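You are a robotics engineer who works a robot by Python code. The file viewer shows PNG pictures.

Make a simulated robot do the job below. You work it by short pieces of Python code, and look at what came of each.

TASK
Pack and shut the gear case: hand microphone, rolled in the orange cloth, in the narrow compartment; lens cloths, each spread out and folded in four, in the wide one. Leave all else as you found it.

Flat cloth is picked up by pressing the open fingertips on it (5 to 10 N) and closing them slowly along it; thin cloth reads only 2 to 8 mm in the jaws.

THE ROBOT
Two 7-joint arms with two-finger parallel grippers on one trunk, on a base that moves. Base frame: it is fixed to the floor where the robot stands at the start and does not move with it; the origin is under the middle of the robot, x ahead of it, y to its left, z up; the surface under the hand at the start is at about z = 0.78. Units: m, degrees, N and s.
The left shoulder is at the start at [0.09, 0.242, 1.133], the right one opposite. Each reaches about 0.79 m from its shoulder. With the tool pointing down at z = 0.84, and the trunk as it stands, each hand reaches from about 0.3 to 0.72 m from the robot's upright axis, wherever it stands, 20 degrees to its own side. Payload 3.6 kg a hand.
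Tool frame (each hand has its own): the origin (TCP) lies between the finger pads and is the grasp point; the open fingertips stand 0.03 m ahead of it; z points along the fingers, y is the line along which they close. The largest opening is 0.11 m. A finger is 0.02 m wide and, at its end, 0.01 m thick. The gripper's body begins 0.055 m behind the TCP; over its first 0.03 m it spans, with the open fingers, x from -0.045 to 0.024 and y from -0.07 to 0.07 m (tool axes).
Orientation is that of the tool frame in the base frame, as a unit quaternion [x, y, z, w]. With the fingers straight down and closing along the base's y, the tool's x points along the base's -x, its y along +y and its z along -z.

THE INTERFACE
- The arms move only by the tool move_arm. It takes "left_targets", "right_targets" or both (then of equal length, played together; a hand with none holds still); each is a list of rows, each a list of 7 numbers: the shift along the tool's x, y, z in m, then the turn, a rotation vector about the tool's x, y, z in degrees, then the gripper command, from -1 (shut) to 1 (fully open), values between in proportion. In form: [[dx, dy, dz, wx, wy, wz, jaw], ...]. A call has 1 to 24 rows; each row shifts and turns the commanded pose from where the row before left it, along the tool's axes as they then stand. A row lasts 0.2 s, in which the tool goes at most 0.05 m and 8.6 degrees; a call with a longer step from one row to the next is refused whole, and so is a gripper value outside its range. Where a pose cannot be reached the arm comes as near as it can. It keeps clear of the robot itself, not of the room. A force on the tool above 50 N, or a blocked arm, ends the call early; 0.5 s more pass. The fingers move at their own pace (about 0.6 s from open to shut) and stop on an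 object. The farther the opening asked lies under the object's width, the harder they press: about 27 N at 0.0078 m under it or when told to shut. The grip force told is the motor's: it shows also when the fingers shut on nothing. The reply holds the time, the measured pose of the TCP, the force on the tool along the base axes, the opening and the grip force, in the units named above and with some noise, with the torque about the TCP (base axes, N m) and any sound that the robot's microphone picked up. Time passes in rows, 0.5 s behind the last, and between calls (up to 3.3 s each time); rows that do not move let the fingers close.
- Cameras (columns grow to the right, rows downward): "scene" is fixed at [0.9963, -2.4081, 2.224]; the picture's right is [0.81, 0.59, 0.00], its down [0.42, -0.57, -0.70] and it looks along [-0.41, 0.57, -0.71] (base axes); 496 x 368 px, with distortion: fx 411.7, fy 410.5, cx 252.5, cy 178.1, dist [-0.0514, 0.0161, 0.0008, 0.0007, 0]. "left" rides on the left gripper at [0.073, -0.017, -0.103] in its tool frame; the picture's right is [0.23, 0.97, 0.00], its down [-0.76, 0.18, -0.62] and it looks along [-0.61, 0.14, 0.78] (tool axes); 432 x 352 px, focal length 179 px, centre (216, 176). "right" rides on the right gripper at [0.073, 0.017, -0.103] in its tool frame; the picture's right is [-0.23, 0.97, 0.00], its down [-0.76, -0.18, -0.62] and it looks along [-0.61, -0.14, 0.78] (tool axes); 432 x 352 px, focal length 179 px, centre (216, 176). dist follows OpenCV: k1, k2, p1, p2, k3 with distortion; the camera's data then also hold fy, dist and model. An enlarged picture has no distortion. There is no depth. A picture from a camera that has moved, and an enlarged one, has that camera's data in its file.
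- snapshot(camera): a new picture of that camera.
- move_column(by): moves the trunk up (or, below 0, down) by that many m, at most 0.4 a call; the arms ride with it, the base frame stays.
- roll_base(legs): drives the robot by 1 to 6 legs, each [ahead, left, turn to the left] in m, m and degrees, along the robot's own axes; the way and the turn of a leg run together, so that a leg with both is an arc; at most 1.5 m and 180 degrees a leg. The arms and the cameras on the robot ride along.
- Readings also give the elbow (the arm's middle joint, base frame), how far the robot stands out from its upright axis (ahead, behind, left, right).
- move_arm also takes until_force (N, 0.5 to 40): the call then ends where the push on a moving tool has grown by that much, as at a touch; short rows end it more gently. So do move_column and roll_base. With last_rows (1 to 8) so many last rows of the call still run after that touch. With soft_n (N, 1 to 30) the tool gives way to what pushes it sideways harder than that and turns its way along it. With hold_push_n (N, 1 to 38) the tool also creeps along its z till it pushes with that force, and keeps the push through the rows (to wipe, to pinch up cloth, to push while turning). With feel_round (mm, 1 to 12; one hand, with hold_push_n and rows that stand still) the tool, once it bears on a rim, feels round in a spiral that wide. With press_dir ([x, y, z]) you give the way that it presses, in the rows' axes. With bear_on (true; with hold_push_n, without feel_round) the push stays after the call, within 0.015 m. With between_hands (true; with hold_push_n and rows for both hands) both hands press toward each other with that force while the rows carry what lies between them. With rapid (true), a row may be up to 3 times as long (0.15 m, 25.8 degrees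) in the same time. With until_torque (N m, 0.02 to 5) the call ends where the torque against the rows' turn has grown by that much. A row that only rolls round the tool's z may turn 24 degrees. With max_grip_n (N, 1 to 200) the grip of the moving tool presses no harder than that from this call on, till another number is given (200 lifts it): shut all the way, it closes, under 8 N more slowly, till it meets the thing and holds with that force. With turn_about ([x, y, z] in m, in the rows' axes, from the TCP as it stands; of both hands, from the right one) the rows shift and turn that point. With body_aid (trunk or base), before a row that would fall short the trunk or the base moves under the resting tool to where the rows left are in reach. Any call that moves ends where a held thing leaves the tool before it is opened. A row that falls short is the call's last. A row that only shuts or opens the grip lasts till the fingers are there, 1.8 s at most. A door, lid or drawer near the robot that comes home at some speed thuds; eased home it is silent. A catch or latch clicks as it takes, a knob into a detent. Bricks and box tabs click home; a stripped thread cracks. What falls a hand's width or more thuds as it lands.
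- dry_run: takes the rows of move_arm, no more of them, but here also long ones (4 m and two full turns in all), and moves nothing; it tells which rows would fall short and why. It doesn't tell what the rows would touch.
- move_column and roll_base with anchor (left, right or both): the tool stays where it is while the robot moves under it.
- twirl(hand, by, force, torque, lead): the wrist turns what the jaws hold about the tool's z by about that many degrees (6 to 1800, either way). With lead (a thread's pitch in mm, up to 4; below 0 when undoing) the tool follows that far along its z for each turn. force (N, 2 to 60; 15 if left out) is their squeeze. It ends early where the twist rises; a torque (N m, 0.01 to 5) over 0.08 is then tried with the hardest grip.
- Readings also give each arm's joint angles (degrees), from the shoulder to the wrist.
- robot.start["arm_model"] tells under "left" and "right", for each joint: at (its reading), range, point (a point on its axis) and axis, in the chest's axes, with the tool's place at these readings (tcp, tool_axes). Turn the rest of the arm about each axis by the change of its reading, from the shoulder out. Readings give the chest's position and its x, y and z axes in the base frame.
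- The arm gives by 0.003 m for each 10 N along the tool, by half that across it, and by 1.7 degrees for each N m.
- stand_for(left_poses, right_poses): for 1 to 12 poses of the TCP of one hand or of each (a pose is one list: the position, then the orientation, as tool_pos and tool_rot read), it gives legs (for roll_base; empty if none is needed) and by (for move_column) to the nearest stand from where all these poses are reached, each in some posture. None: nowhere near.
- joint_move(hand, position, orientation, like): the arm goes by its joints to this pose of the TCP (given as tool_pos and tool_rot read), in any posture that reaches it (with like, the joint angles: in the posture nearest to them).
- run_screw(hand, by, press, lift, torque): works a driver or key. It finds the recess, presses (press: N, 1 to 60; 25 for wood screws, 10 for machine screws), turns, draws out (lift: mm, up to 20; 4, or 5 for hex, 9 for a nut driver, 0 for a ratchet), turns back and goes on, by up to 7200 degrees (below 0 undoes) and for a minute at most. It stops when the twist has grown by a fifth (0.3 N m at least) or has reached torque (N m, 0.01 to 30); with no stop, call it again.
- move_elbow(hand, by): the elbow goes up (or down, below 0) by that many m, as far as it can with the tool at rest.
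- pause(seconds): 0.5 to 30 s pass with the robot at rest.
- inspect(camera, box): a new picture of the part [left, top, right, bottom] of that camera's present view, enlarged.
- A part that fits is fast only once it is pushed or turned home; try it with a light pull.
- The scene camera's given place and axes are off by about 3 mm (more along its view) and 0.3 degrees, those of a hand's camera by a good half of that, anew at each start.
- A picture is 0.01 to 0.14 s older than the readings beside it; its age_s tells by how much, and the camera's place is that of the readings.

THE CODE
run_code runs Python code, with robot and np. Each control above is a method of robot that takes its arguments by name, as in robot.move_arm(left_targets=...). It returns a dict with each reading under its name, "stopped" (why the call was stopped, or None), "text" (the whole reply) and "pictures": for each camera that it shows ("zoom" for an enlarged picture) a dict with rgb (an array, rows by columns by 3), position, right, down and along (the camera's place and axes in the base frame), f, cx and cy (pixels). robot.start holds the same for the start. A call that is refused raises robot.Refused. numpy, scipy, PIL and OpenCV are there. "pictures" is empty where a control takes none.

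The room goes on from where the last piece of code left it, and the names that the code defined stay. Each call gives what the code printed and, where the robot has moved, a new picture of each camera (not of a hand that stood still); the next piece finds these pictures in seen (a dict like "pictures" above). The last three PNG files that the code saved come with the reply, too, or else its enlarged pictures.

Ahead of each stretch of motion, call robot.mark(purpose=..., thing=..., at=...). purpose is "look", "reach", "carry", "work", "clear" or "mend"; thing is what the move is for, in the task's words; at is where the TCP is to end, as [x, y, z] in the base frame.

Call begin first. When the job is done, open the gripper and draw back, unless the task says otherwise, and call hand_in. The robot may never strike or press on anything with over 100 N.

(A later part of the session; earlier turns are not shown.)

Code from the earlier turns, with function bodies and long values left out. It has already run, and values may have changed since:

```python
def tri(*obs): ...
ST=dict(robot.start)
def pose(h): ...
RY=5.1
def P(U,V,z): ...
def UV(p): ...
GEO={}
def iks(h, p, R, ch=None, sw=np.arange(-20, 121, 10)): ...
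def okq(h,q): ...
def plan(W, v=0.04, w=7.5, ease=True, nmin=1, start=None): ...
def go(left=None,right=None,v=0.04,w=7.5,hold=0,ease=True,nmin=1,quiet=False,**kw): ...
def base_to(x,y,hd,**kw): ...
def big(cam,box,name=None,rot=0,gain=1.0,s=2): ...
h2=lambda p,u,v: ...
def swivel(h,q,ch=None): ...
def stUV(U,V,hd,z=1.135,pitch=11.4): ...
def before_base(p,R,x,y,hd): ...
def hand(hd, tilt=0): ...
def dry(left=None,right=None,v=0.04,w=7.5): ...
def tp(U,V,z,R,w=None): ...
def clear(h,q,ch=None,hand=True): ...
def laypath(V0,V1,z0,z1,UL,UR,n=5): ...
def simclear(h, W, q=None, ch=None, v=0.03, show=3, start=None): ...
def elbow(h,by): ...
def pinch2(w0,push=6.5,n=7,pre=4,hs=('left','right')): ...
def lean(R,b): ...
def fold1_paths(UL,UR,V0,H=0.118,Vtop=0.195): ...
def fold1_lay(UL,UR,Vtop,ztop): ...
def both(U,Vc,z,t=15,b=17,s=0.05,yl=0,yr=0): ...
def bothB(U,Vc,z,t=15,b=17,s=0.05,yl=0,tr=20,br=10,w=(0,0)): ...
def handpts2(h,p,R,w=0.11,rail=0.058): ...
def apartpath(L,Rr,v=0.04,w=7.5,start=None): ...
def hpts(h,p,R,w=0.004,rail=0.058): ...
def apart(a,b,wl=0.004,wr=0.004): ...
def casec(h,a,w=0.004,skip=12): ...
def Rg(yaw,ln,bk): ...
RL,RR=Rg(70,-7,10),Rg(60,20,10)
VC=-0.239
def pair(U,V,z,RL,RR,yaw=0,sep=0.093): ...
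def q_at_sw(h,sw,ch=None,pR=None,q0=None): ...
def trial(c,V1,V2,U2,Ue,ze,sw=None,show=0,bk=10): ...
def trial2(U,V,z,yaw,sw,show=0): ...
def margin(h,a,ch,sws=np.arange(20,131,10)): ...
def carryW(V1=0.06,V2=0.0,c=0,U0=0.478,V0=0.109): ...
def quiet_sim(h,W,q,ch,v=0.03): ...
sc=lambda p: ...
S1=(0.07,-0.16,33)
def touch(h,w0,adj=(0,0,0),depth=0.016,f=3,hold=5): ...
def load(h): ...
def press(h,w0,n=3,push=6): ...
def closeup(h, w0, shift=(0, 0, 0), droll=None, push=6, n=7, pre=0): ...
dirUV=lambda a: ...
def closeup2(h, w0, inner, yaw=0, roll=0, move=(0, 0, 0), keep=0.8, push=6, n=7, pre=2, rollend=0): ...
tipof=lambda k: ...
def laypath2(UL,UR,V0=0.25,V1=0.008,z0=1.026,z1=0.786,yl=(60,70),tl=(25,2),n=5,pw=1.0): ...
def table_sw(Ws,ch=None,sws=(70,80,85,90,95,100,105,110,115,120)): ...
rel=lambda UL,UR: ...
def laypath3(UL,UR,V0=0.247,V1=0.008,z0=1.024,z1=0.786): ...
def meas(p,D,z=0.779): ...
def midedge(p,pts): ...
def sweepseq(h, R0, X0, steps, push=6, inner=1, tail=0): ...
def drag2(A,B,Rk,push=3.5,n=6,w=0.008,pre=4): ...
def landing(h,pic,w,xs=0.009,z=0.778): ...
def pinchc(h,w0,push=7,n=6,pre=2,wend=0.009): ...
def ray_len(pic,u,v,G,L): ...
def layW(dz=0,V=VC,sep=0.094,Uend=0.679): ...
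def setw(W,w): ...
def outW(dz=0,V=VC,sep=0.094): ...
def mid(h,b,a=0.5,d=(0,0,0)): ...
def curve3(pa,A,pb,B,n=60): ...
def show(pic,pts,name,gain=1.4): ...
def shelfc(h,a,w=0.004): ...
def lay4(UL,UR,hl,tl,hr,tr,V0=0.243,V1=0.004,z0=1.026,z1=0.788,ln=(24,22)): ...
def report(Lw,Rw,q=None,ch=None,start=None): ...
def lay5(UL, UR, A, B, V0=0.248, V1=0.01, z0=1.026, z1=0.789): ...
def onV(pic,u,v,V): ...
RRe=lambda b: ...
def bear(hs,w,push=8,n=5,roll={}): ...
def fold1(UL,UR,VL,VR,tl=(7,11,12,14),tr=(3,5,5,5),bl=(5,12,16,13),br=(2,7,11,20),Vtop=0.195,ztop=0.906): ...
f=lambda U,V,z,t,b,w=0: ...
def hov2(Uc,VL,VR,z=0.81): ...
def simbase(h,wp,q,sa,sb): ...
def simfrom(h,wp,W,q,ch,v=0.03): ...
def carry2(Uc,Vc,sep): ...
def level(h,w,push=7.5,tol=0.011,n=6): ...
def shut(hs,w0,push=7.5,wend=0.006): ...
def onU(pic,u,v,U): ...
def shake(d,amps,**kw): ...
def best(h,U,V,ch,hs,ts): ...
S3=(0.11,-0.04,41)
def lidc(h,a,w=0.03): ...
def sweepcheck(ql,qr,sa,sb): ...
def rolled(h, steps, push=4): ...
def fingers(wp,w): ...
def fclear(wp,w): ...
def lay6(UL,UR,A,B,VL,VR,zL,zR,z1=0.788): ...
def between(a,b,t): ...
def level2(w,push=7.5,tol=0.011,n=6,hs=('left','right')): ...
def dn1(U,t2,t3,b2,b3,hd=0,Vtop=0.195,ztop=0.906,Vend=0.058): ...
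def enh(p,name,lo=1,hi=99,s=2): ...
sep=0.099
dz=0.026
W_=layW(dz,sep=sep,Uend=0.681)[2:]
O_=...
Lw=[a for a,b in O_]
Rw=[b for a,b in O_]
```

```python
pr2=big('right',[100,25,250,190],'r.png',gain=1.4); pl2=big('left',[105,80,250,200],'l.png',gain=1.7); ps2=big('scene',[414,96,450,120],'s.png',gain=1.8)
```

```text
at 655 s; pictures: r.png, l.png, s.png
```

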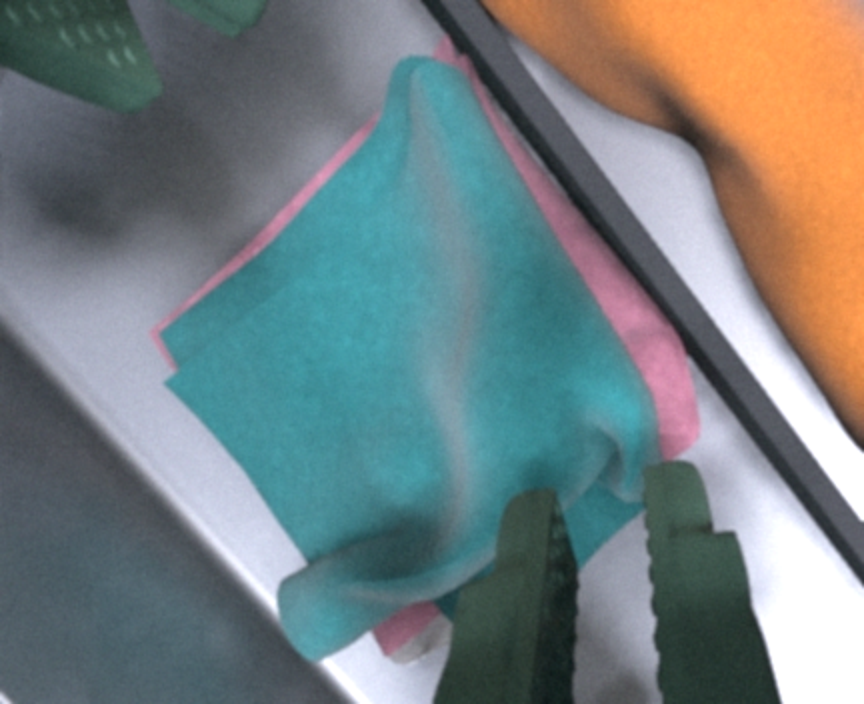

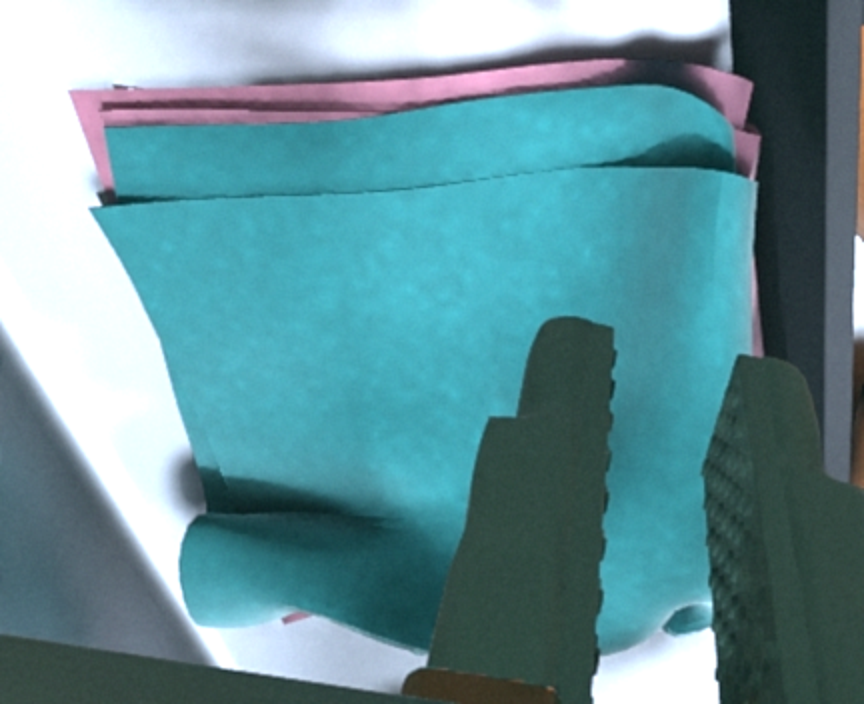

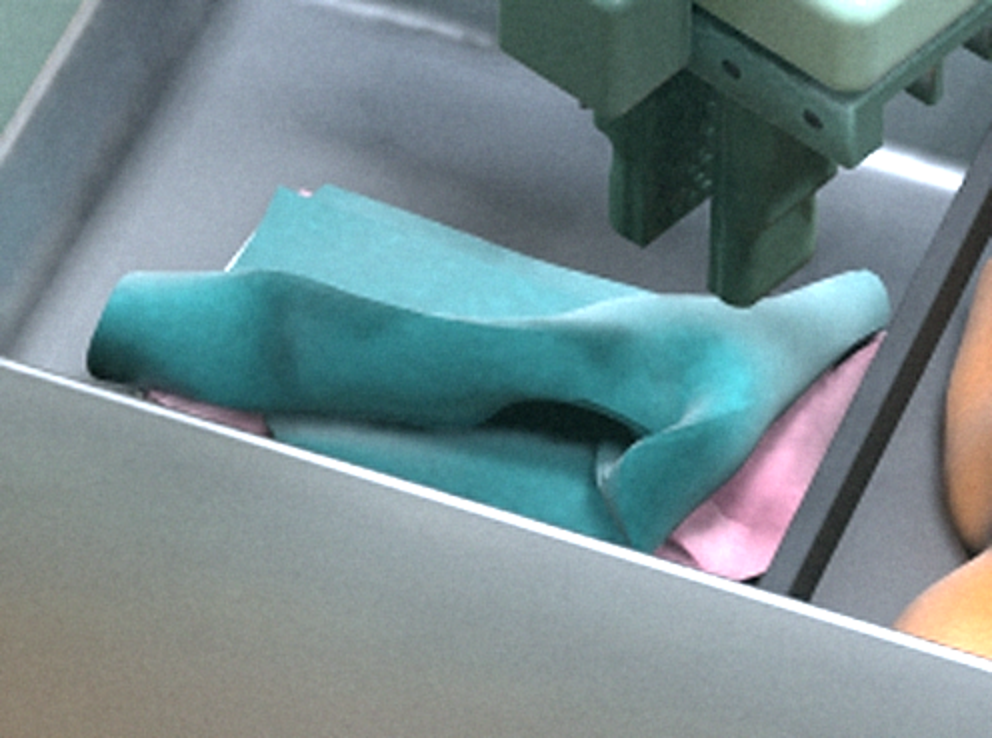

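```python
def T3(name,*obs):
    X,e=tri(*[h2(*o) for o in obs]);print(name,np.round(UV(X),3),e);return UV(X)
T3('top corner',(pr2,165,382),(pl2,90,208),(ps2,280,186))
T3('2nd corner',(pr2,160,332),(pl2,105,128),(ps2,328,184))
T3('pink corner',(pr2,149,332),(pl2,68,90))
T3('loop end',(pr2,280,600),(pl2,180,560),(ps2,118,282))
T3('loop end low',(pr2,315,660),(ps2,95,375))
T3('fold +V',(pr2,445,65),(pl2,730,178),(ps2,862,272))
T3('right grip bump',(pr2,600,425),(ps2,690,420))
T3('low spine tail',(pr2,440,603),(ps2,268,422))
T3('loop top mid',(pr2,440,565),(ps2,280,272))
```

```text
top corner [ 0.575 -0.175  0.794] [0.0015, 0.001, 0.0009]
2nd corner [ 0.584 -0.162  0.79 ] [0.0016, 0.001, 0.0009]
pink corner [ 0.579 -0.156  0.786] [0.0007, 0.0007]
loop end [ 0.559 -0.252  0.809] [0.004, 0.0029, 0.0032]
loop end low [ 0.555 -0.271  0.799] [0.0049, 0.0049]
fold +V [ 0.699 -0.185  0.819] [0.0038, 0.0009, 0.003]
right grip bump [ 0.677 -0.277  0.829] [0.0002, 0.0002]
low spine tail [ 0.598 -0.283  0.804] [0.0011, 0.0011]
loop top mid [ 0.602 -0.274  0.828] [0.0145, 0.0145]
at 655 s; pictures: none, as the robot has not moved
```

```python
SHU=0.74
import time as _t
t0=_t.time()
for S in (S1,(0.10,-0.10,38),S3):
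    ch=stUV(*S);print(S)
    for h,Us,hds in(('left',(0.38,0.42,0.46,0.50,0.54,0.58),(0,25)),('right',(0.56,0.60,0.64,0.68,0.72,0.76),(0,30))):
        for hd in hds:
            print('  ',h,hd,[(U,)+tuple(int(x) if x is not None else None for x in margin(h,tp(U,0.335,1.097,hand(hd,2)),ch)) for U in Us])
print(_t.time()-t0)
```

```text
(0.07, -0.16, 33)
   left 0 [(0.38, 1, 90), (0.42, 3, 90), (0.46, 6, 90), (0.5, 10, 90), (0.54, -5, 20), (0.58, -99, None)]
   left 25 [(0.38, 2, 100), (0.42, 4, 90), (0.46, 6, 90), (0.5, 11, 90), (0.54, -4, 40), (0.58, -99, None)]
   right 0 [(0.56, -99, None), (0.6, -99, None), (0.64, -99, None), (0.68, -99, None), (0.72, -99, None), (0.76, -99, None)]
   right 30 [(0.56, -99, None), (0.6, -99, None), (0.64, -99, None), (0.68, -99, None), (0.72, -99, None), (0.76, -99, None)]
(0.1, -0.1, 38)
   left 0 [(0.38, 0, 110), (0.42, 2, 110), (0.46, 4, 110), (0.5, 7, 100), (0.54, 12, 100), (0.58, -99, None)]
   left 25 [(0.38, 0, 110), (0.42, 2, 110), (0.46, 4, 110), (0.5, 7, 100), (0.54, 11, 100), (0.58, -99, None)]
   right 0 [(0.56, -99, None), (0.6, -99, None), (0.64, -99, None), (0.68, -99, None), (0.72, -99, None), (0.76, -99, None)]
   right 30 [(0.56, -99, None), (0.6, -99, None), (0.64, -99, None), (0.68, -99, None), (0.72, -99, None), (0.76, -99, None)]
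(0.11, -0.04, 41)
   left 0 [(0.38, -16, 130), (0.42, -10, 130), (0.46, -1, 130), (0.5, 5, 110), (0.54, 9, 110), (0.58, 0, 80)]
   left 25 [(0.38, -16, 130), (0.42, -10, 130), (0.46, -1, 130), (0.5, 5, 110), (0.54, 10, 110), (0.58, 0, 80)]
   right 0 [(0.56, 21, 130), (0.6, 10, 110), (0.64, -99, None), (0.68, -99, None), (0.72, -99, None), (0.76, -99, None)]
   right 30 [(0.56, 22, 130), (0.6, 12, 110), (0.64, -99, None), (0.68, -99, None), (0.72, -99, None), (0.76, -99, None)]
0.26569080352783203
at 655 s; pictures: none, as the robot has not moved
```

```python
ch=stUV(*S3)
for nm,R_ in(('lean50',lean(hand(0,0),50)),('lean50 t15',lean(hand(0,15),50)),('lean55 t30',lean(hand(0,30),55))):
    print(nm,[(U,)+tuple(int(x) if x is not None else None for x in margin('right',tp(U,0.294,1.099,R_),ch)) for U in (0.70,0.74,0.78,0.82,0.86,0.88)])
for hd,t in((45,20),(45,30),(45,35),(45,40),(45,50),(20,35),(0,40),(60,35)):
    print(hd,t,[(U,)+tuple(int(x) if x is not None else None for x in margin('right',tp(U,0.345,1.099,hand(hd,t)),ch)) for U in (0.46,0.52,0.64,0.70,0.74,0.765,0.80,0.87)])
ps=big('scene',[456,4,496,36],'s.png',gain=1.8)
```

```text
lean50 [(0.7, 57, 80), (0.74, 51, 70), (0.78, 39, 50), (0.82, 22, 30), (0.86, -99, None), (0.88, -99, None)]
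lean50 t15 [(0.7, 40, 100), (0.74, 42, 90), (0.78, 51, 90), (0.82, 43, 80), (0.86, 29, 50), (0.88, 19, 40)]
lean55 t30 [(0.7, 15, 130), (0.74, 19, 120), (0.78, 24, 110), (0.82, 29, 100), (0.86, 37, 100), (0.88, 41, 90)]
45 20 [(0.46, 22, 130), (0.52, 29, 130), (0.64, 32, 120), (0.7, 19, 100), (0.74, -1, 80), (0.765, -99, None), (0.8, -99, None), (0.87, -99, None)]
45 30 [(0.46, 12, 130), (0.52, 20, 130), (0.64, 38, 130), (0.7, 38, 120), (0.74, 28, 110), (0.765, 20, 100), (0.8, 0, 70), (0.87, -99, None)]
45 35 [(0.46, 6, 130), (0.52, 15, 130), (0.64, 35, 130), (0.7, 37, 130), (0.74, 37, 120), (0.765, 30, 110), (0.8, 17, 90), (0.87, -99, None)]
45 40 [(0.46, 0, 130), (0.52, 9, 130), (0.64, 29, 130), (0.7, 36, 130), (0.74, 38, 120), (0.765, 38, 120), (0.8, 28, 100), (0.87, -99, None)]
45 50 [(0.46, -99, None), (0.52, -3, 130), (0.64, 16, 130), (0.7, 26, 130), (0.74, 30, 130), (0.765, 31, 120), (0.8, 33, 120), (0.87, 19, 80)]
20 35 [(0.46, -99, None), (0.52, -1, 130), (0.64, 17, 130), (0.7, 26, 130), (0.74, 27, 130), (0.765, 19, 120), (0.8, 2, 100), (0.87, -99, None)]
0 40 [(0.46, -99, None), (0.52, -99, None), (0.64, -1, 130), (0.7, 8, 130), (0.74, 12, 130), (0.765, 0, 120), (0.8, -99, None), (0.87, -99, None)]
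60 35 [(0.46, 17, 130), (0.52, 27, 130), (0.64, 39, 130), (0.7, 42, 120), (0.74, 37, 100), (0.765, 29, 90), (0.8, 15, 70), (0.87, -99, None)]
at 655 s; pictures: s.png
```

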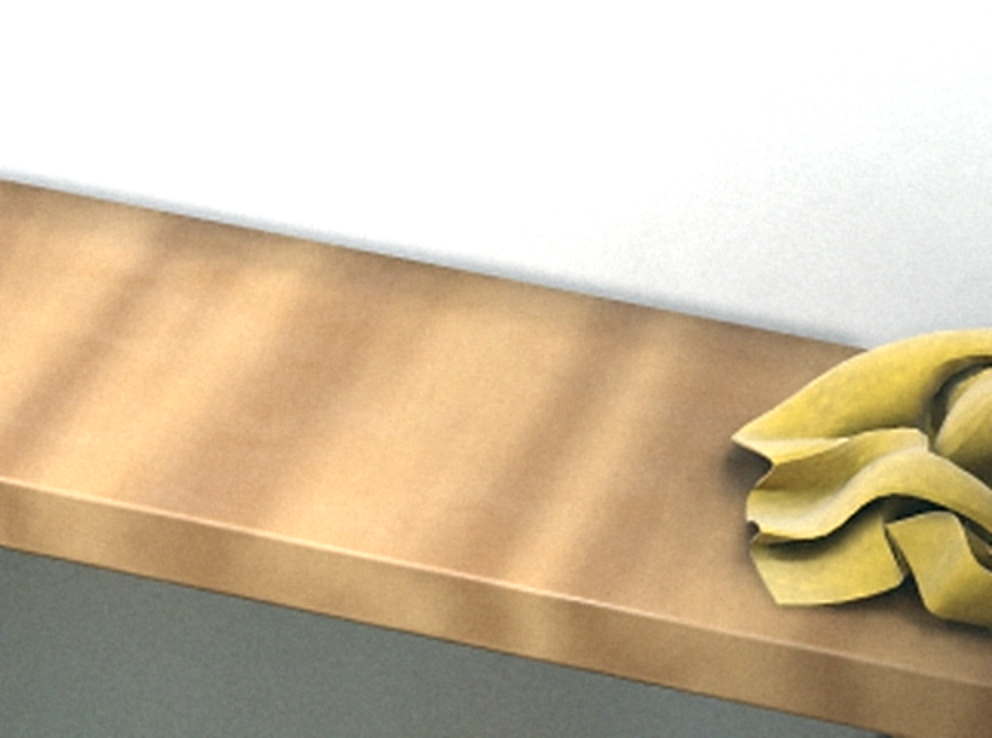

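```python
def mg(h,a,ch,sws=np.arange(20,141,10)):
    m,s=margin(h,a,ch,sws);return (int(m),None if s is None else int(s))
for S in ((0.10,-0.10,38),(0.11,-0.09,36),(0.11,-0.08,38),(0.11,-0.07,34),(0.11,-0.06,38),(0.115,-0.10,32)):
    ch=stUV(*S);print(S)
    print('  R start',[(t,)+mg('right',tp(0.765,0.35,1.10,hand(55,t)),ch) for t in (30,35,40,45)],' end',[(t,)+mg('right',tp(0.545,0.345,1.10,hand(70,t)),ch) for t in (20,30,40)])
    print('  R scoop',[(U,)+mg('right',tp(U,0.294,1.099,lean(hand(0,8),50)),ch) for U in (0.74,0.78,0.82)])
    print('  L pinch',[(U,)+mg('left',tp(U,0.345,1.097,hand(5,2)),ch) for U in (0.50,0.52,0.54,0.56)])
    print('  L wait',[(U,V)+mg('left',tp(U,V,1.14,hand(30,t)),ch) for U,V,t in ((0.38,0.33,0),(0.36,0.33,-10),(0.36,0.38,-5),(0.40,0.38,0),(0.34,0.25,-10))])
```

```text
(0.1, -0.1, 38)
  R start [(30, -99, None), (35, -99, None), (40, -99, None), (45, 7, 80)]  end [(20, 16, 130), (30, 25, 130), (40, 31, 130)]
  R scoop [(0.74, 38, 80), (0.78, 23, 60), (0.82, -7, 20)]
  L pinch [(0.5, 7, 100), (0.52, 9, 100), (0.54, 12, 100), (0.56, 4, 90)]
  L wait [(0.38, 0.33, -99, None), (0.36, 0.33, -99, None), (0.36, 0.38, -99, None), (0.4, 0.38, -7, 110), (0.34, 0.25, -99, None)]
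(0.11, -0.09, 36)
  R start [(30, -99, None), (35, -99, None), (40, -99, None), (45, 12, 90)]  end [(20, 15, 130), (30, 23, 130), (40, 30, 130)]
  R scoop [(0.74, 40, 80), (0.78, 26, 60), (0.82, 2, 30)]
  L pinch [(0.5, 5, 100), (0.52, 7, 100), (0.54, 9, 100), (0.56, 12, 100)]
  L wait [(0.38, 0.33, -99, None), (0.36, 0.33, -99, None), (0.36, 0.38, -99, None), (0.4, 0.38, -99, None), (0.34, 0.25, -99, None)]
(0.11, -0.08, 38)
  R start [(30, -99, None), (35, -99, None), (40, 12, 80), (45, 23, 100)]  end [(20, 21, 130), (30, 29, 130), (40, 34, 130)]
  R scoop [(0.74, 46, 90), (0.78, 33, 70), (0.82, 16, 40)]
  L pinch [(0.5, 5, 100), (0.52, 8, 100), (0.54, 10, 100), (0.56, 11, 100)]
  L wait [(0.38, 0.33, -99, None), (0.36, 0.33, -99, None), (0.36, 0.38, -99, None), (0.4, 0.38, -99, None), (0.34, 0.25, -99, None)]
(0.11, -0.07, 34)
  R start [(30, -99, None), (35, -99, None), (40, 1, 70), (45, 17, 90)]  end [(20, 16, 130), (30, 24, 130), (40, 30, 130)]
  R scoop [(0.74, 42, 90), (0.78, 28, 60), (0.82, 6, 30)]
  L pinch [(0.5, 4, 110), (0.52, 5, 100), (0.54, 7, 100), (0.56, 10, 100)]
  L wait [(0.38, 0.33, -99, None), (0.36, 0.33, -99, None), (0.36, 0.38, -99, None), (0.4, 0.38, -99, None), (0.34, 0.25, -99, None)]
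(0.11, -0.06, 38)
  R start [(30, -99, None), (35, 9, 80), (40, 22, 90), (45, 31, 110)]  end [(20, 26, 130), (30, 33, 130), (40, 37, 140)]
  R scoop [(0.74, 51, 90), (0.78, 39, 70), (0.82, 23, 50)]
  L pinch [(0.5, 5, 110), (0.52, 7, 100), (0.54, 8, 100), (0.56, 10, 110)]
  L wait [(0.38, 0.33, -99, None), (0.36, 0.33, -99, None), (0.36, 0.38, -99, None), (0.4, 0.38, -99, None), (0.34, 0.25, -99, None)]
(0.115, -0.1, 32)
  R start [(30, -99, None), (35, -99, None), (40, -99, None), (45, -99, None)]  end [(20, 2, 130), (30, 14, 130), (40, 21, 130)]
  R scoop [(0.74, 30, 80), (0.78, 13, 50), (0.82, -99, None)]
  L pinch [(0.5, 4, 100), (0.52, 5, 100), (0.54, 7, 90), (0.56, 8, 100)]
  L wait [(0.38, 0.33, -99, None), (0.36, 0.33, -99, None), (0.36, 0.38, -99, None), (0.4, 0.38, -99, None), (0.34, 0.25, -99, None)]
at 655 s; pictures: none, as the robot has not moved
```

```python
for S in ((0.11,-0.08,38),(0.11,-0.07,39),(0.11,-0.06,38)):
    ch=stUV(*S);print(S)
    print('  R start',[(hd,t)+mg('right',tp(0.765,0.35,1.10,hand(hd,t)),ch) for hd,t in ((60,42),(75,42),(90,45))],' end',[(hd,t)+mg('right',tp(0.565,0.345,1.10,hand(hd,t)),ch) for hd,t in ((75,42),(90,42),(100,42))])
    for U,V,z,t in ((0.48,0.385,1.135,3),(0.50,0.39,1.135,3),(0.46,0.38,1.135,8),(0.47,0.36,1.135,6),(0.45,0.36,1.135,10)):
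        a=tp(U,V,z,hand(5,t));print('  L wait',(U,V,z,t),mg('left',a,ch),'apart',[round(apart(a,tp(0.565,0.345,1.10,hand(hd,42)),0.036,0.004),3) for hd in (75,90,100)])
```

```text
(0.11, -0.08, 38)
  R start [(60, 42, 16, 80), (75, 42, 5, 50), (90, 45, -99, None)]  end [(75, 42, 37, 130), (90, 42, 40, 120), (100, 42, 40, 110)]
  L wait (0.48, 0.385, 1.135, 3) (0, 100) apart [np.float64(0.033), np.float64(0.047), np.float64(0.054)]
  L wait (0.5, 0.39, 1.135, 3) (2, 100) apart [np.float64(0.035), np.float64(0.041), np.float64(0.043)]
  L wait (0.46, 0.38, 1.135, 8) (3, 110) apart [np.float64(0.034), np.float64(0.052), np.float64(0.06)]
  L wait (0.47, 0.36, 1.135, 6) (3, 110) apart [np.float64(0.021), np.float64(0.032), np.float64(0.037)]
  L wait (0.45, 0.36, 1.135, 10) (4, 120) apart [np.float64(0.037), np.float64(0.051), np.float64(0.056)]
(0.11, -0.07, 39)
  R start [(60, 42, 23, 90), (75, 42, 15, 60), (90, 45, 0, 30)]  end [(75, 42, 41, 130), (90, 42, 43, 120), (100, 42, 44, 110)]
  L wait (0.48, 0.385, 1.135, 3) (0, 100) apart [np.float64(0.033), np.float64(0.047), np.float64(0.054)]
  L wait (0.5, 0.39, 1.135, 3) (3, 100) apart [np.float64(0.035), np.float64(0.041), np.float64(0.043)]
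  L wait (0.46, 0.38, 1.135, 8) (3, 120) apart [np.float64(0.034), np.float64(0.052), np.float64(0.06)]
  L wait (0.47, 0.36, 1.135, 6) (3, 110) apart [np.float64(0.021), np.float64(0.032), np.float64(0.037)]
  L wait (0.45, 0.36, 1.135, 10) (3, 130) apart [np.float64(0.037), np.float64(0.051), np.float64(0.056)]
(0.11, -0.06, 38)
  R start [(60, 42, 25, 90), (75, 42, 17, 70), (90, 45, 2, 30)]  end [(75, 42, 41, 130), (90, 42, 44, 120), (100, 42, 44, 110)]
  L wait (0.48, 0.385, 1.135, 3) (0, 110) apart [np.float64(0.033), np.float64(0.047), np.float64(0.054)]
  L wait (0.5, 0.39, 1.135, 3) (1, 100) apart [np.float64(0.035), np.float64(0.041), np.float64(0.043)]
  L wait (0.46, 0.38, 1.135, 8) (0, 130) apart [np.float64(0.034), np.float64(0.052), np.float64(0.06)]
  L wait (0.47, 0.36, 1.135, 6) (0, 120) apart [np.float64(0.021), np.float64(0.032), np.float64(0.037)]
  L wait (0.45, 0.36, 1.135, 10) (0, 130) apart [np.float64(0.037), np.float64(0.051), np.float64(0.056)]
at 655 s; pictures: none, as the robot has not moved
```

```python
def det(h,a,ch,sws=np.arange(60,141,5)):
    d,res=iks(h,a[0],a[1],ch,sws);best=None
    for s,q,e,mg_ in res:
        if not okq(h,q): continue
        g=GEO[h]['lim'];m=np.minimum(q-g[:,0],g[:,1]-q)-np.array([0,0,0,0,8,12,0]);m[3]=min(q[3]-25,144-q[3])
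        c=clear(h,q,ch,hand=False);sco=min(m.min(),(c-0.01)*500)
        if best is None or sco>best[0]: best=(round(sco),int(s),int(np.argmin(m))+1,round(m.min()),round(c*1000))
    return best
print(GEO['left']['lim'])
for S in ((0.11,-0.08,38),(0.115,-0.08,35),(0.115,-0.07,37)):
    ch=stUV(*S);print(S)
    print('  L pinch',[(U,det('left',tp(U,0.345,1.097,hand(5,3)),ch)) for U in (0.55,0.565,0.58)])
    print('  R start',[(hd,t,det('right',tp(0.765,0.35,1.10,hand(hd,t)),ch,np.arange(30,141,10))) for hd,t in ((55,42),(55,48))])
    for U,V,z,t,b in ((0.54,0.39,1.14,8,0),(0.52,0.38,1.14,10,0),(0.50,0.37,1.14,12,0),(0.52,0.39,1.14,12,0),(0.52,0.36,1.14,12,-8),(0.55,0.40,1.16,12,0),(0.50,0.35,1.14,14,-4)):
        a=tp(U,V,z,lean(hand(5,t),b));print('  L wait',(U,V,z,t,b),det('left',a,ch),'apart',[float(round(apart(a,tp(0.575,0.345,1.10,hand(hd,t2)),0.036,0.004),3)) for hd,t2 in ((90,42),(100,48))])
```

```text
[[ -66.  170.]
 [ -23.  147.]
 [-147.  147.]
 [   2.  144.]
 [-164.  164.]
 [-164.  164.]
 [-172.  172.]]
(0.11, -0.08, 38)
  L pinch [(0.55, (13, 100, 6, 13, 68)), (0.565, (14, 100, 6, 14, 67)), (0.58, (5, 120, 4, 5, 81))]
  R start [(55, 42, (17, 140, 4, 17, 115)), (55, 48, (29, 100, 5, 29, 117))]
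  L wait (0.54, 0.39, 1.14, 8, 0) (14, 95, 6, 14, 52) apart [0.022, 0.03]
  L wait (0.52, 0.38, 1.14, 10, 0) (13, 95, 5, 13, 42) apart [0.036, 0.042]
  L wait (0.5, 0.37, 1.14, 12, 0) (9, 115, 5, 9, 32) apart [0.037, 0.055]
  L wait (0.52, 0.39, 1.14, 12, 0) (13, 100, 5, 14, 36) apart [0.043, 0.046]
  L wait (0.52, 0.36, 1.14, 12, -8) (11, 85, 5, 11, 35) apart [0.03, 0.037]
  L wait (0.55, 0.4, 1.16, 12, 0) (16, 95, 5, 18, 43) apart [0.016, 0.03]
  L wait (0.5, 0.35, 1.14, 14, -4) (9, 115, 5, 9, 27) apart [0.021, 0.04]
(0.115, -0.08, 35)
  L pinch [(0.55, (10, 100, 5, 10, 59)), (0.565, (12, 100, 5, 12, 67)), (0.58, (14, 100, 5, 14, 64))]
  R start [(55, 42, (9, 140, 4, 9, 115)), (55, 48, (23, 140, 4, 23, 117))]
  L wait (0.54, 0.39, 1.14, 8, 0) (12, 90, 5, 12, 46) apart [0.022, 0.03]
  L wait (0.52, 0.38, 1.14, 10, 0) (9, 105, 5, 9, 29) apart [0.036, 0.042]
  L wait (0.5, 0.37, 1.14, 12, 0) (7, 115, 5, 8, 24) apart [0.037, 0.055]
  L wait (0.52, 0.39, 1.14, 12, 0) (9, 110, 5, 9, 28) apart [0.043, 0.046]
  L wait (0.52, 0.36, 1.14, 12, -8) (6, 75, 6, 6, 22) apart [0.03, 0.037]
  L wait (0.55, 0.4, 1.16, 12, 0) (15, 90, 5, 15, 43) apart [0.016, 0.03]
  L wait (0.5, 0.35, 1.14, 14, -4) (5, 120, 5, 5, 26) apart [0.021, 0.04]
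(0.115, -0.07, 37)
  L pinch [(0.55, (12, 100, 5, 12, 61)), (0.565, (13, 100, 6, 13, 64)), (0.58, (14, 105, 5, 14, 68))]
  R start [(55, 42, (21, 140, 4, 21, 115)), (55, 48, (32, 130, 4, 32, 117))]
  L wait (0.54, 0.39, 1.14, 8, 0) (12, 95, 5, 12, 47) apart [0.022, 0.03]
  L wait (0.52, 0.38, 1.14, 10, 0) (9, 110, 5, 9, 28) apart [0.036, 0.042]
  L wait (0.5, 0.37, 1.14, 12, 0) (6, 120, 5, 8, 22) apart [0.037, 0.055]
  L wait (0.52, 0.39, 1.14, 12, 0) (9, 115, 5, 9, 27) apart [0.043, 0.046]
  L wait (0.52, 0.36, 1.14, 12, -8) (5, 80, 6, 8, 21) apart [0.03, 0.037]
  L wait (0.55, 0.4, 1.16, 12, 0) (16, 95, 5, 16, 43) apart [0.016, 0.03]
  L wait (0.5, 0.35, 1.14, 14, -4) (5, 125, 5, 5, 24) apart [0.021, 0.04]
at 655 s; pictures: none, as the robot has not moved
```

```python
SY=(0.11,-0.075,38);XSY=P(SY[0],SY[1],0)
x,y,hd=ST['robot x, y, heading']; cur=(*UV([x,y,0])[:2],hd-RY); print(np.round(cur,3))
LWAIT=tp(0.525,0.385,1.15,hand(5,11),0.036); RRIDE=tp(0.66,0.21,1.15,hand(58,38),0)
def bb(a,S=SY):
    X=P(S[0],S[1],0);p,R=before_base(a[0],a[1],X[0],X[1],S[2]+RY);return (p,R,a[2])
Lb,Rb=bb(LWAIT),bb(RRIDE);print(UV(tipof(Lb)),UV(tipof(Rb)))
Lw=[tp(0.645,-0.165,0.95,Rg(62,-9,10),0.02),tp(0.63,-0.09,1.06,lean(hand(25,12),-5),0.03),Lb]
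Rw=[tp(0.65,-0.30,0.95,Rg(58,20,11),0.012),tp(0.655,-0.275,1.06,hand(42,28),0.004),Rb]
ql=simclear('left',Lw,show=3);qr=simclear('right',Rw,show=3);apartpath(Lw,Rw);print(dry(Lw,Rw))
rows,PO=plan({'left':Lw,'right':Rw},0.03);print('lid',[int(1000*lidc('right',a)) for a in PO['right']],[int(1000*lidc('left',a)) for a in PO['left']])
sweepcheck(ql,qr,cur,SY)
```

```text
[ 0.074 -0.261 13.2  ]
[ 0.6435 -0.0172  1.15  ] [ 0.6926 -0.2327  1.15  ]
   0 [ 0.66 -0.18  0.93] err0.000 sw68 clr235 [  80   -5  -54   63   92 -121  -30] [0.4  0.01 1.03]
   3 [ 0.63 -0.15  1.  ] err0.000 sw72 clr198 [  86    1  -53   74  110 -135  -29] [0.41 0.05 1.06]
   6 [ 0.62 -0.11  1.07] err0.000 sw88 clr162 [  99    8  -62   76  126 -138  -45] [0.41 0.09 1.13]
   9 [ 0.63 -0.07  1.12] err0.000 sw93 clr154 [ 108   13  -66   73  133 -138  -70] [0.39 0.11 1.18]
   12 [ 0.63 -0.03  1.16] err0.000 sw93 clr161 [ 114   15  -68   65  139 -138  -99] [0.38 0.12 1.21]
   14 [ 0.64 -0.02  1.18] err0.000 sw93 clr171 [ 118   15  -70   59  142 -138 -114] [0.38 0.12 1.23]
left min clearance 154 mm max err 0.000 end swivel 93
   0 [ 0.66 -0.31  0.93] err0.000 sw96 clr620 [ 104   47  -98  101 -111   71  -13] [ 0.49 -0.63  1.14]
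   3 [ 0.64 -0.31  1.01] err0.000 sw96 clr624 [ 113   49  -96  108 -111   80   -5] [ 0.48 -0.64  1.17]
   6 [ 0.64 -0.28  1.09] err0.000 sw101 clr610 [ 121   44  -92  107 -115   88   11] [ 0.48 -0.61  1.21]
   9 [ 0.67 -0.25  1.16] err0.000 sw109 clr598 [ 127   37  -90   98 -118   89   17] [ 0.49 -0.58  1.25]
   10 [ 0.68 -0.24  1.17] err0.000 sw110 clr595 [ 127   35  -90   96 -119   89   18] [ 0.49 -0.57  1.25]
right min clearance 595 mm max err 0.000 end swivel 110
apart [0.042 0.055 0.068 0.076 0.076 0.077 0.08  0.089 0.101 0.112 0.12  0.124 0.127 0.128]
True
lid [101, 112, 117, 118, 118, 119, 120, 121, 125, 129, 131, 124, 117, 110, 105] [108, 120, 128, 134, 140, 137, 134, 130, 125, 124, 125, 129, 134, 140, 142]
[ 0.07 -0.26 13.2 ] l arm 171 shelf 268 lid 142 tip [ 0.64 -0.02  1.15] | r arm 594 shelf 503 lid 105 tip [ 0.69 -0.23  1.15] [0.38 0.12 1.23]
[ 0.08 -0.23 17.33] l arm 131 shelf 210 lid 181 tip [0.63 0.06 1.15] | r arm 531 shelf 429 lid 101 tip [ 0.7  -0.16  1.15] [0.36 0.17 1.23]
[ 0.09 -0.2  21.47] l arm 101 shelf 150 lid 240 tip [0.62 0.12 1.15] | r arm 470 shelf 355 lid 101 tip [ 0.7  -0.08  1.15] [0.33 0.22 1.23]
[ 0.09 -0.17 25.6 ] l arm 80 shelf 89 lid 304 tip [0.6  0.19 1.15] | r arm 410 shelf 283 lid 115 tip [ 0.69 -0.01  1.15] [0.31 0.27 1.23]
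[ 0.1  -0.14 29.73] l arm 76 shelf 51 lid 363 tip [0.58 0.26 1.15] | r arm 353 shelf 213 lid 138 tip [0.68 0.07 1.15] [0.28 0.31 1.23]
[ 0.1  -0.11 33.87] l arm 83 shelf 50 lid 425 tip [0.55 0.32 1.15] | r arm 300 shelf 145 lid 183 tip [0.67 0.14 1.15] [0.26 0.35 1.23]
[ 0.11 -0.08 38.  ] l arm 42 shelf 50 lid 488 tip [0.53 0.39 1.15] | r arm 253 shelf 86 lid 230 tip [0.66 0.21 1.15] [0.23 0.4  1.23]
at 655 s; pictures: scene
```

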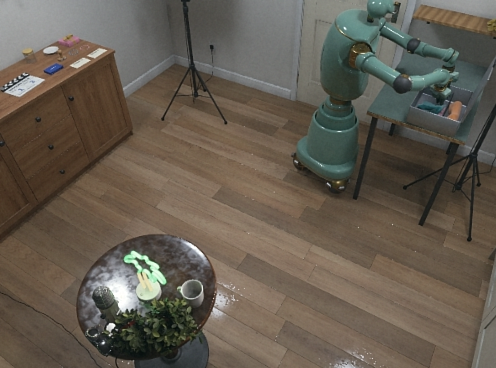

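```python
robot.mark(purpose='reach',thing='yellow lens cloth',at=[float(v) for v in Rb[0]])
r=go(Lw,Rw,v=0.035)
print('swivel',swivel('left',ST['left_joint angles']))
sweepcheck(np.array(ST['left_joint angles']),np.array(ST['right_joint angles']),cur,SY)
ps2=big('scene',[410,88,474,130],'s.png',gain=1.6)
```

```text
left tip [ 0.6429 -0.0169  1.1495] F [0.4, -0.2, -0.1] w 0.0358 g 0.0 q [ 115   14  -64   59  141 -145 -109] elb [0.385 0.112 1.216] clr 0.168
  right tip [ 0.6935 -0.232   1.1498] F [0.1, -0.1, -0.2] w 0.0 g 20.9 q [ 128   35  -90   96 -118   88   18] elb [ 0.488 -0.572  1.252] 
swivel 86.39534300201473
[ 0.07 -0.26 13.2 ] l arm 167 shelf 268 lid 143 tip [ 0.64 -0.02  1.15] | r arm 594 shelf 503 lid 104 tip [ 0.69 -0.23  1.15] [0.39 0.11 1.22]
[ 0.08 -0.23 17.33] l arm 126 shelf 211 lid 182 tip [0.63 0.05 1.15] | r arm 531 shelf 428 lid 100 tip [ 0.7  -0.16  1.15] [0.36 0.16 1.22]
[ 0.09 -0.2  21.47] l arm 92 shelf 150 lid 241 tip [0.61 0.12 1.15] | r arm 469 shelf 355 lid 100 tip [ 0.7  -0.08  1.15] [0.34 0.21 1.22]
[ 0.09 -0.17 25.6 ] l arm 71 shelf 89 lid 304 tip [0.6  0.19 1.15] | r arm 409 shelf 282 lid 114 tip [ 0.69 -0.01  1.15] [0.32 0.26 1.22]
[ 0.1  -0.14 29.73] l arm 64 shelf 51 lid 363 tip [0.57 0.26 1.15] | r arm 352 shelf 212 lid 138 tip [0.69 0.07 1.15] [0.29 0.31 1.22]
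[ 0.1  -0.11 33.87] l arm 73 shelf 50 lid 425 tip [0.55 0.32 1.15] | r arm 299 shelf 144 lid 182 tip [0.67 0.14 1.15] [0.26 0.35 1.22]
[ 0.11 -0.08 38.  ] l arm 43 shelf 50 lid 488 tip [0.52 0.39 1.15] | r arm 252 shelf 85 lid 230 tip [0.66 0.21 1.15] [0.24 0.39 1.22]
at 658 s; pictures: scene, right, left, s.png
```

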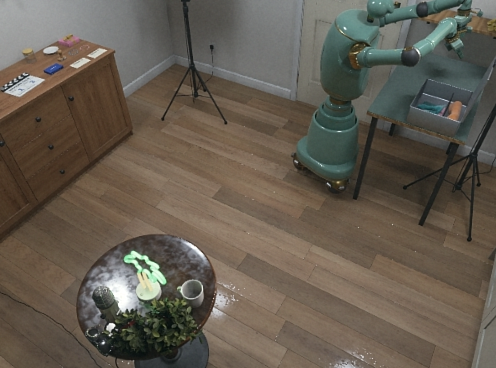

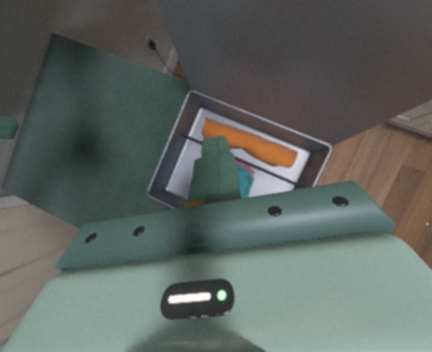

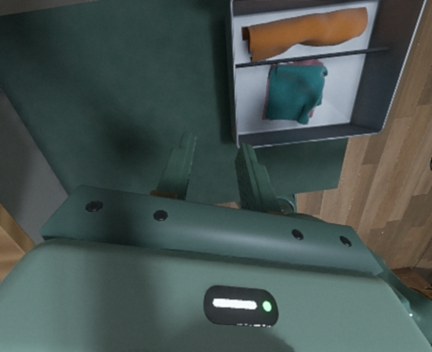

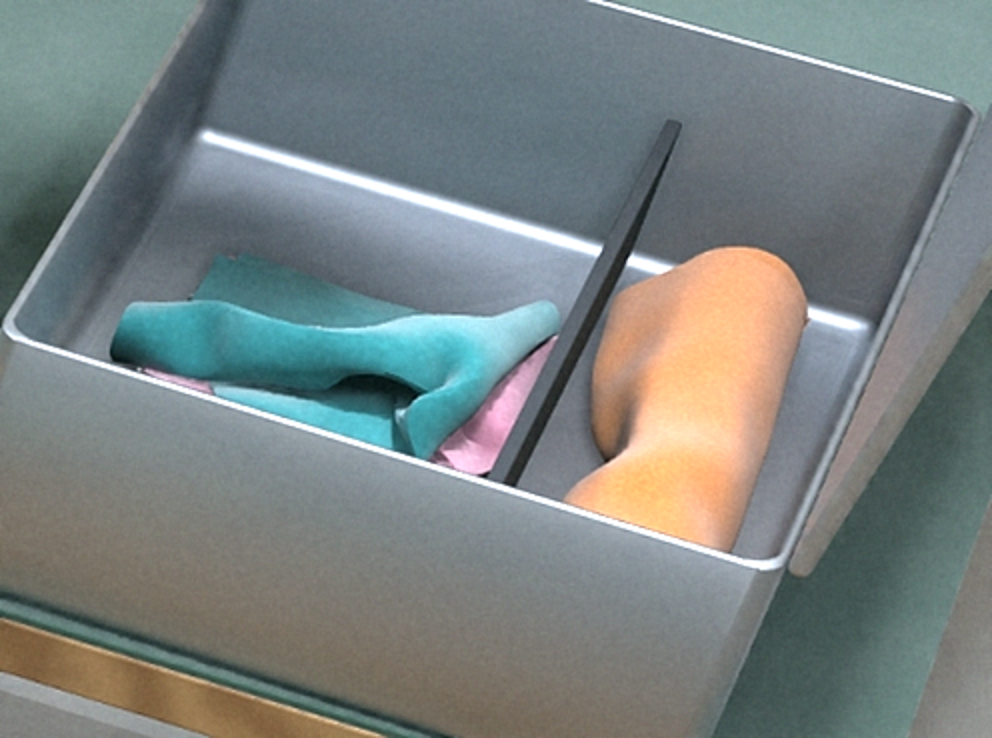

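```python
pc=big('left',[235,30,365,140],'case.png',gain=1.5)
robot.mark(purpose='reach',thing='yellow lens cloth',at=[float(v) for v in RRIDE[0]])
r=base_to(XSY[0],XSY[1],SY[2]+RY)
x,y,hd=ST['robot x, y, heading']; cur=(*UV([x,y,0])[:2],hd-RY); print(np.round(cur,3))
pr=big('right',[0,0,432,352],'r.png',gain=1.3); pl=big('left',[0,0,432,352],'l.png',gain=1.3)
```

```text
left tip [0.5243 0.3859 1.1492] F [0.7, 0.2, 0.3] w 0.0358 g 0.1 q [ 115   14  -64   59  141 -145 -109] elb [0.235 0.395 1.215] clr 0.043
  right tip [0.6588 0.211  1.1499] F [0.0, -0.2, 0.3] w 0.0 g 21.4 q [ 128   35  -90   96 -119   88   18] elb [ 0.615 -0.182  1.252] 
[0.1132, -0.0619, 42.8] [0.68, 0.32, 0.37, 0.46]
[ 0.107 -0.072 37.7  ]
at 660 s; pictures: scene, right, left, case.png, r.png, l.png
```

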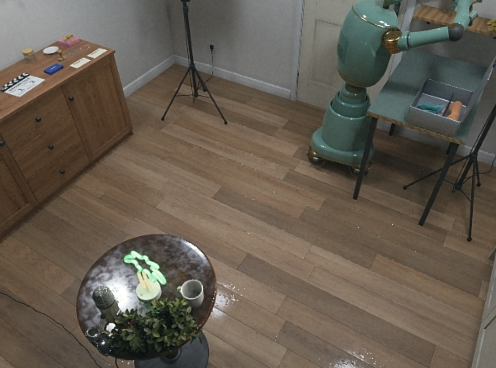

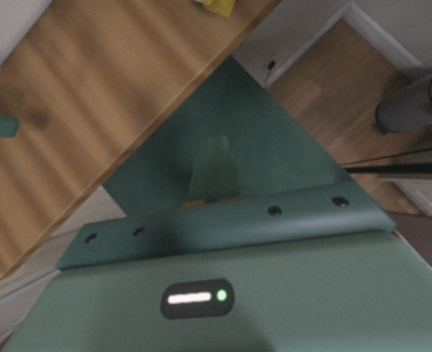

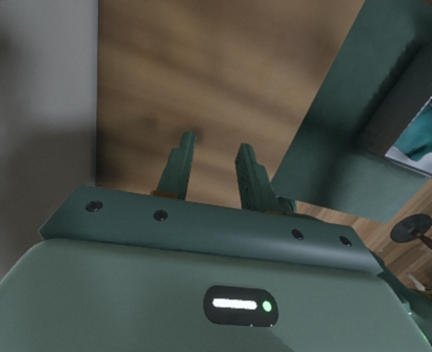

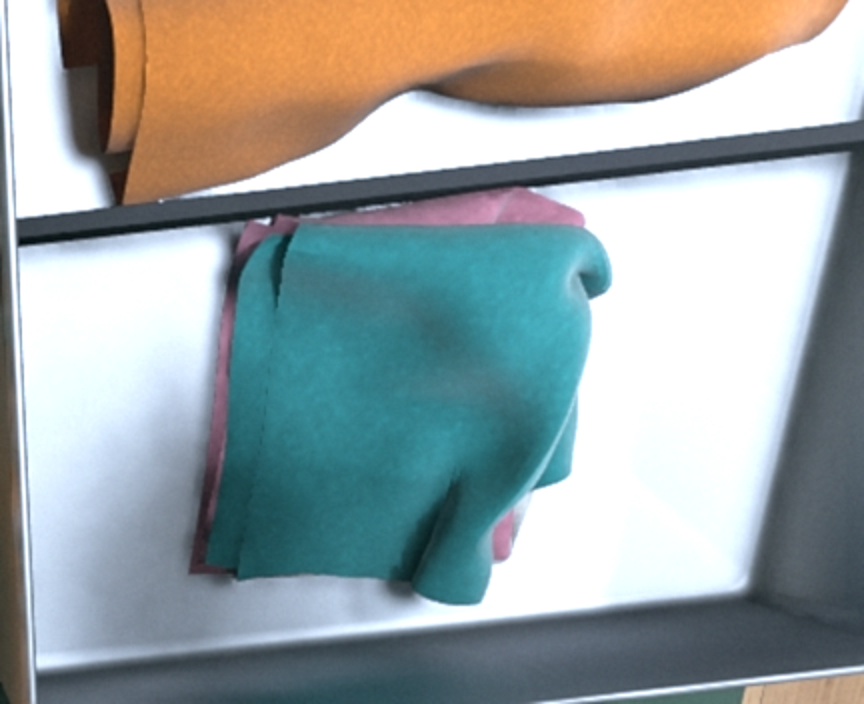

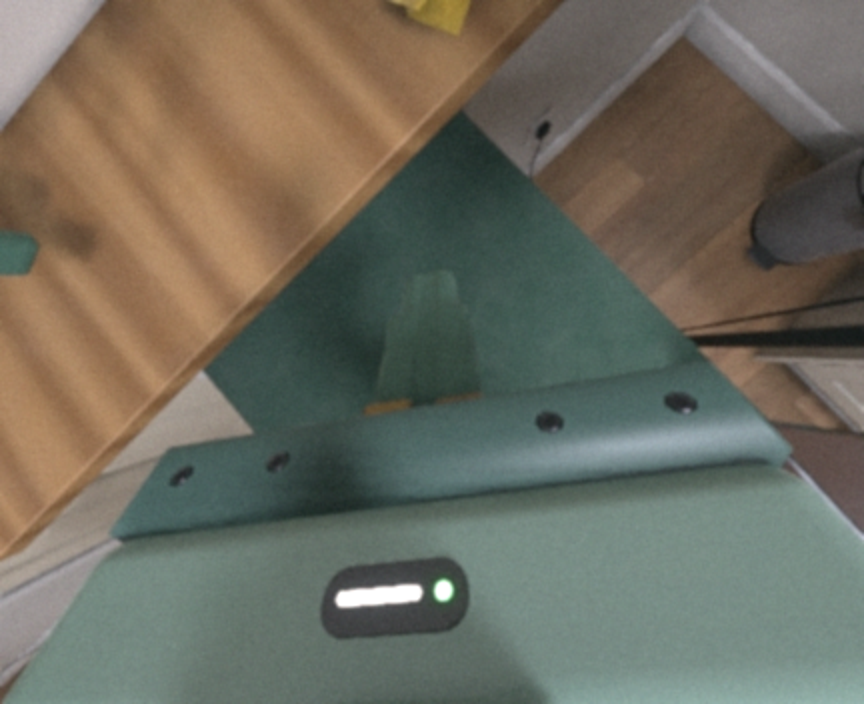

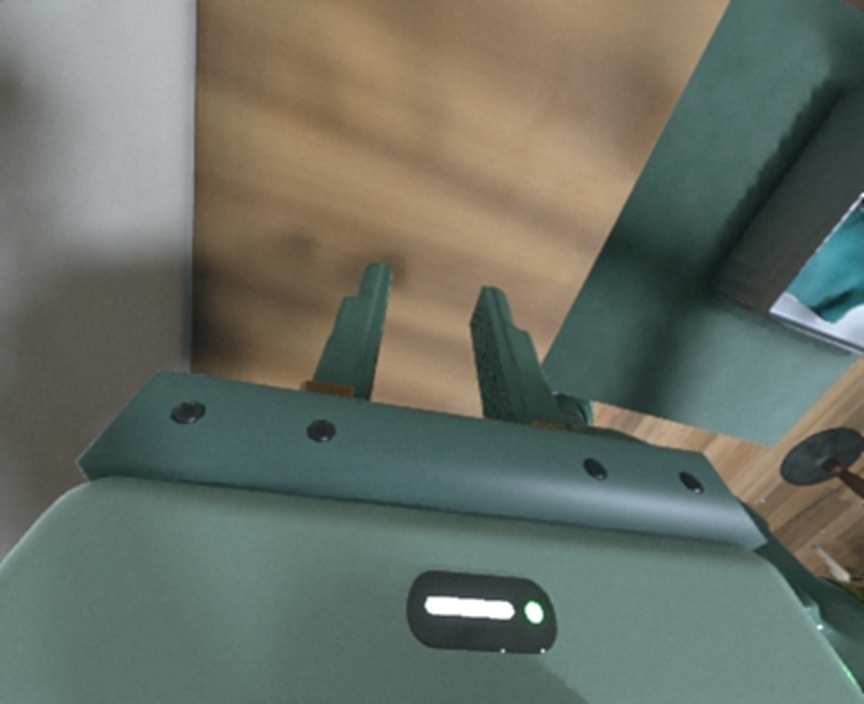

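```python
meas(pr,{'corner':(460,35,1.097),'front':(471,0,1.097),'left':(408,15,1.097),'edge':(465,72,1.096),'edge2':(200,335,1.096)})
RH=tp(0.752,0.330,1.135,hand(56,44),0)
print(quiet_sim('right',[RH],None,None));print(dry(None,[RH]));print(apart(pose('left'),RH,0.036,0.004))
robot.mark(purpose='reach',thing='near corner of the yellow lens cloth',at=[float(v) for v in RH[0]])
r=go(None,[RH],v=0.03)
pr=big('right',[0,0,432,352],'r.png',gain=1.3); pr2=big('right',[140,20,330,175],'r2.png',gain=1.4)
```

```text
corner [0.767 0.317 1.097];  front [0.783 0.326 1.097];  left [0.754 0.348 1.097];  edge [0.755 0.3   1.096];  edge2 [0.534 0.304 1.096];
('right min clearance 157 mm max err 0.000 end swivel 106', array([ 118.3236,   14.4186,  -89.496 ,   55.5119, -118.4176,   74.305 ,    5.9582]))
True
0.12136013506254205
  right tip [0.7513 0.3313 1.1347] F [0.0, 0.0, 0.3] w 0.0 g 21.5 q [ 118   14  -89   55 -118   75    6] elb [ 0.589 -0.065  1.223]
at 663 s; pictures: scene, right, r.png, r2.png
```

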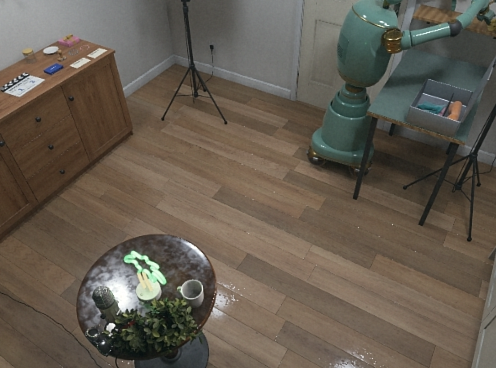

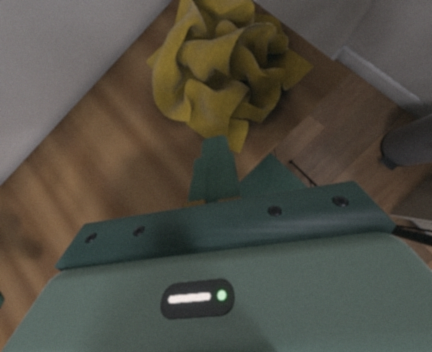

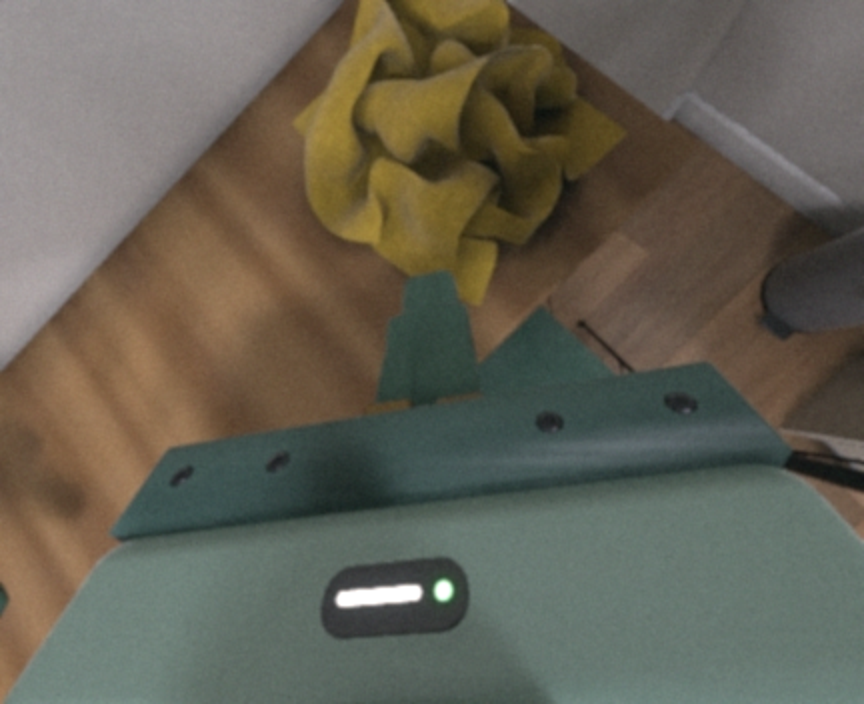

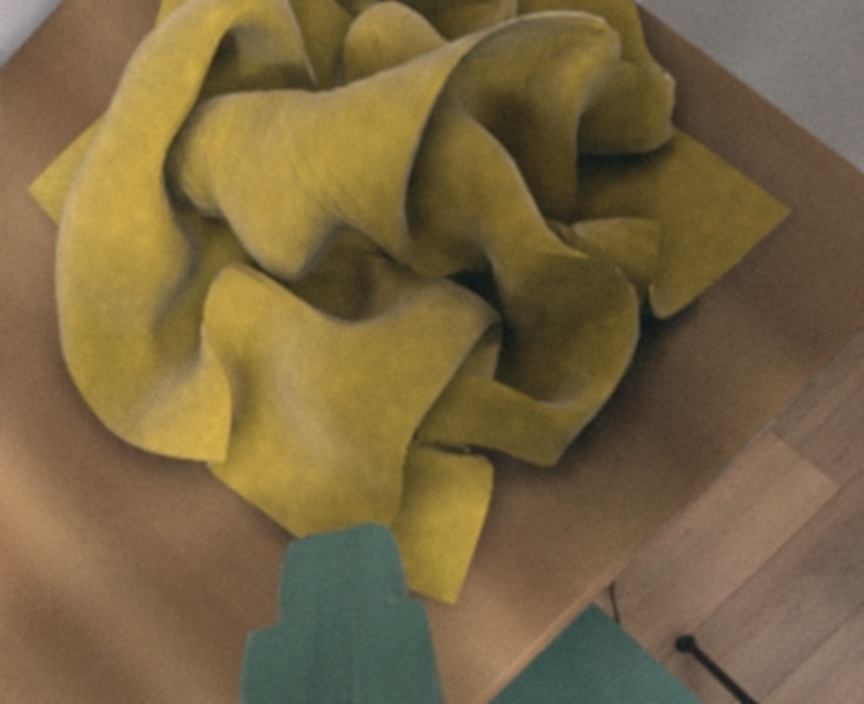

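```python
ps=big('scene',[466,8,496,36],'s.png',gain=1.6)
meas(pr2,{'corner':(455,604,1.097),'front':(493,470,1.098),'left':(413,594,1.097),'FR':(790,211,1.097),'FR front':(660,316,1.098),'FR side':(675,128,1.097),'BL':(28,190,1.097),'loop':(400,500,1.11),'loop2':(415,435,1.115),'edge':(610,580,1.096)})
```

```text
corner [0.767 0.319 1.097];  front [0.794 0.335 1.098];  left [0.762 0.328 1.097];  FR [0.88  0.33  1.097];  FR front [0.844 0.334 1.098];  FR side [0.879 0.363 1.097];  BL [0.766 0.476 1.097];  loop [0.773 0.342 1.11 ];  loop2 [0.784 0.348 1.115];  edge [0.795 0.299 1.096];
at 663 s; pictures: s.png
```

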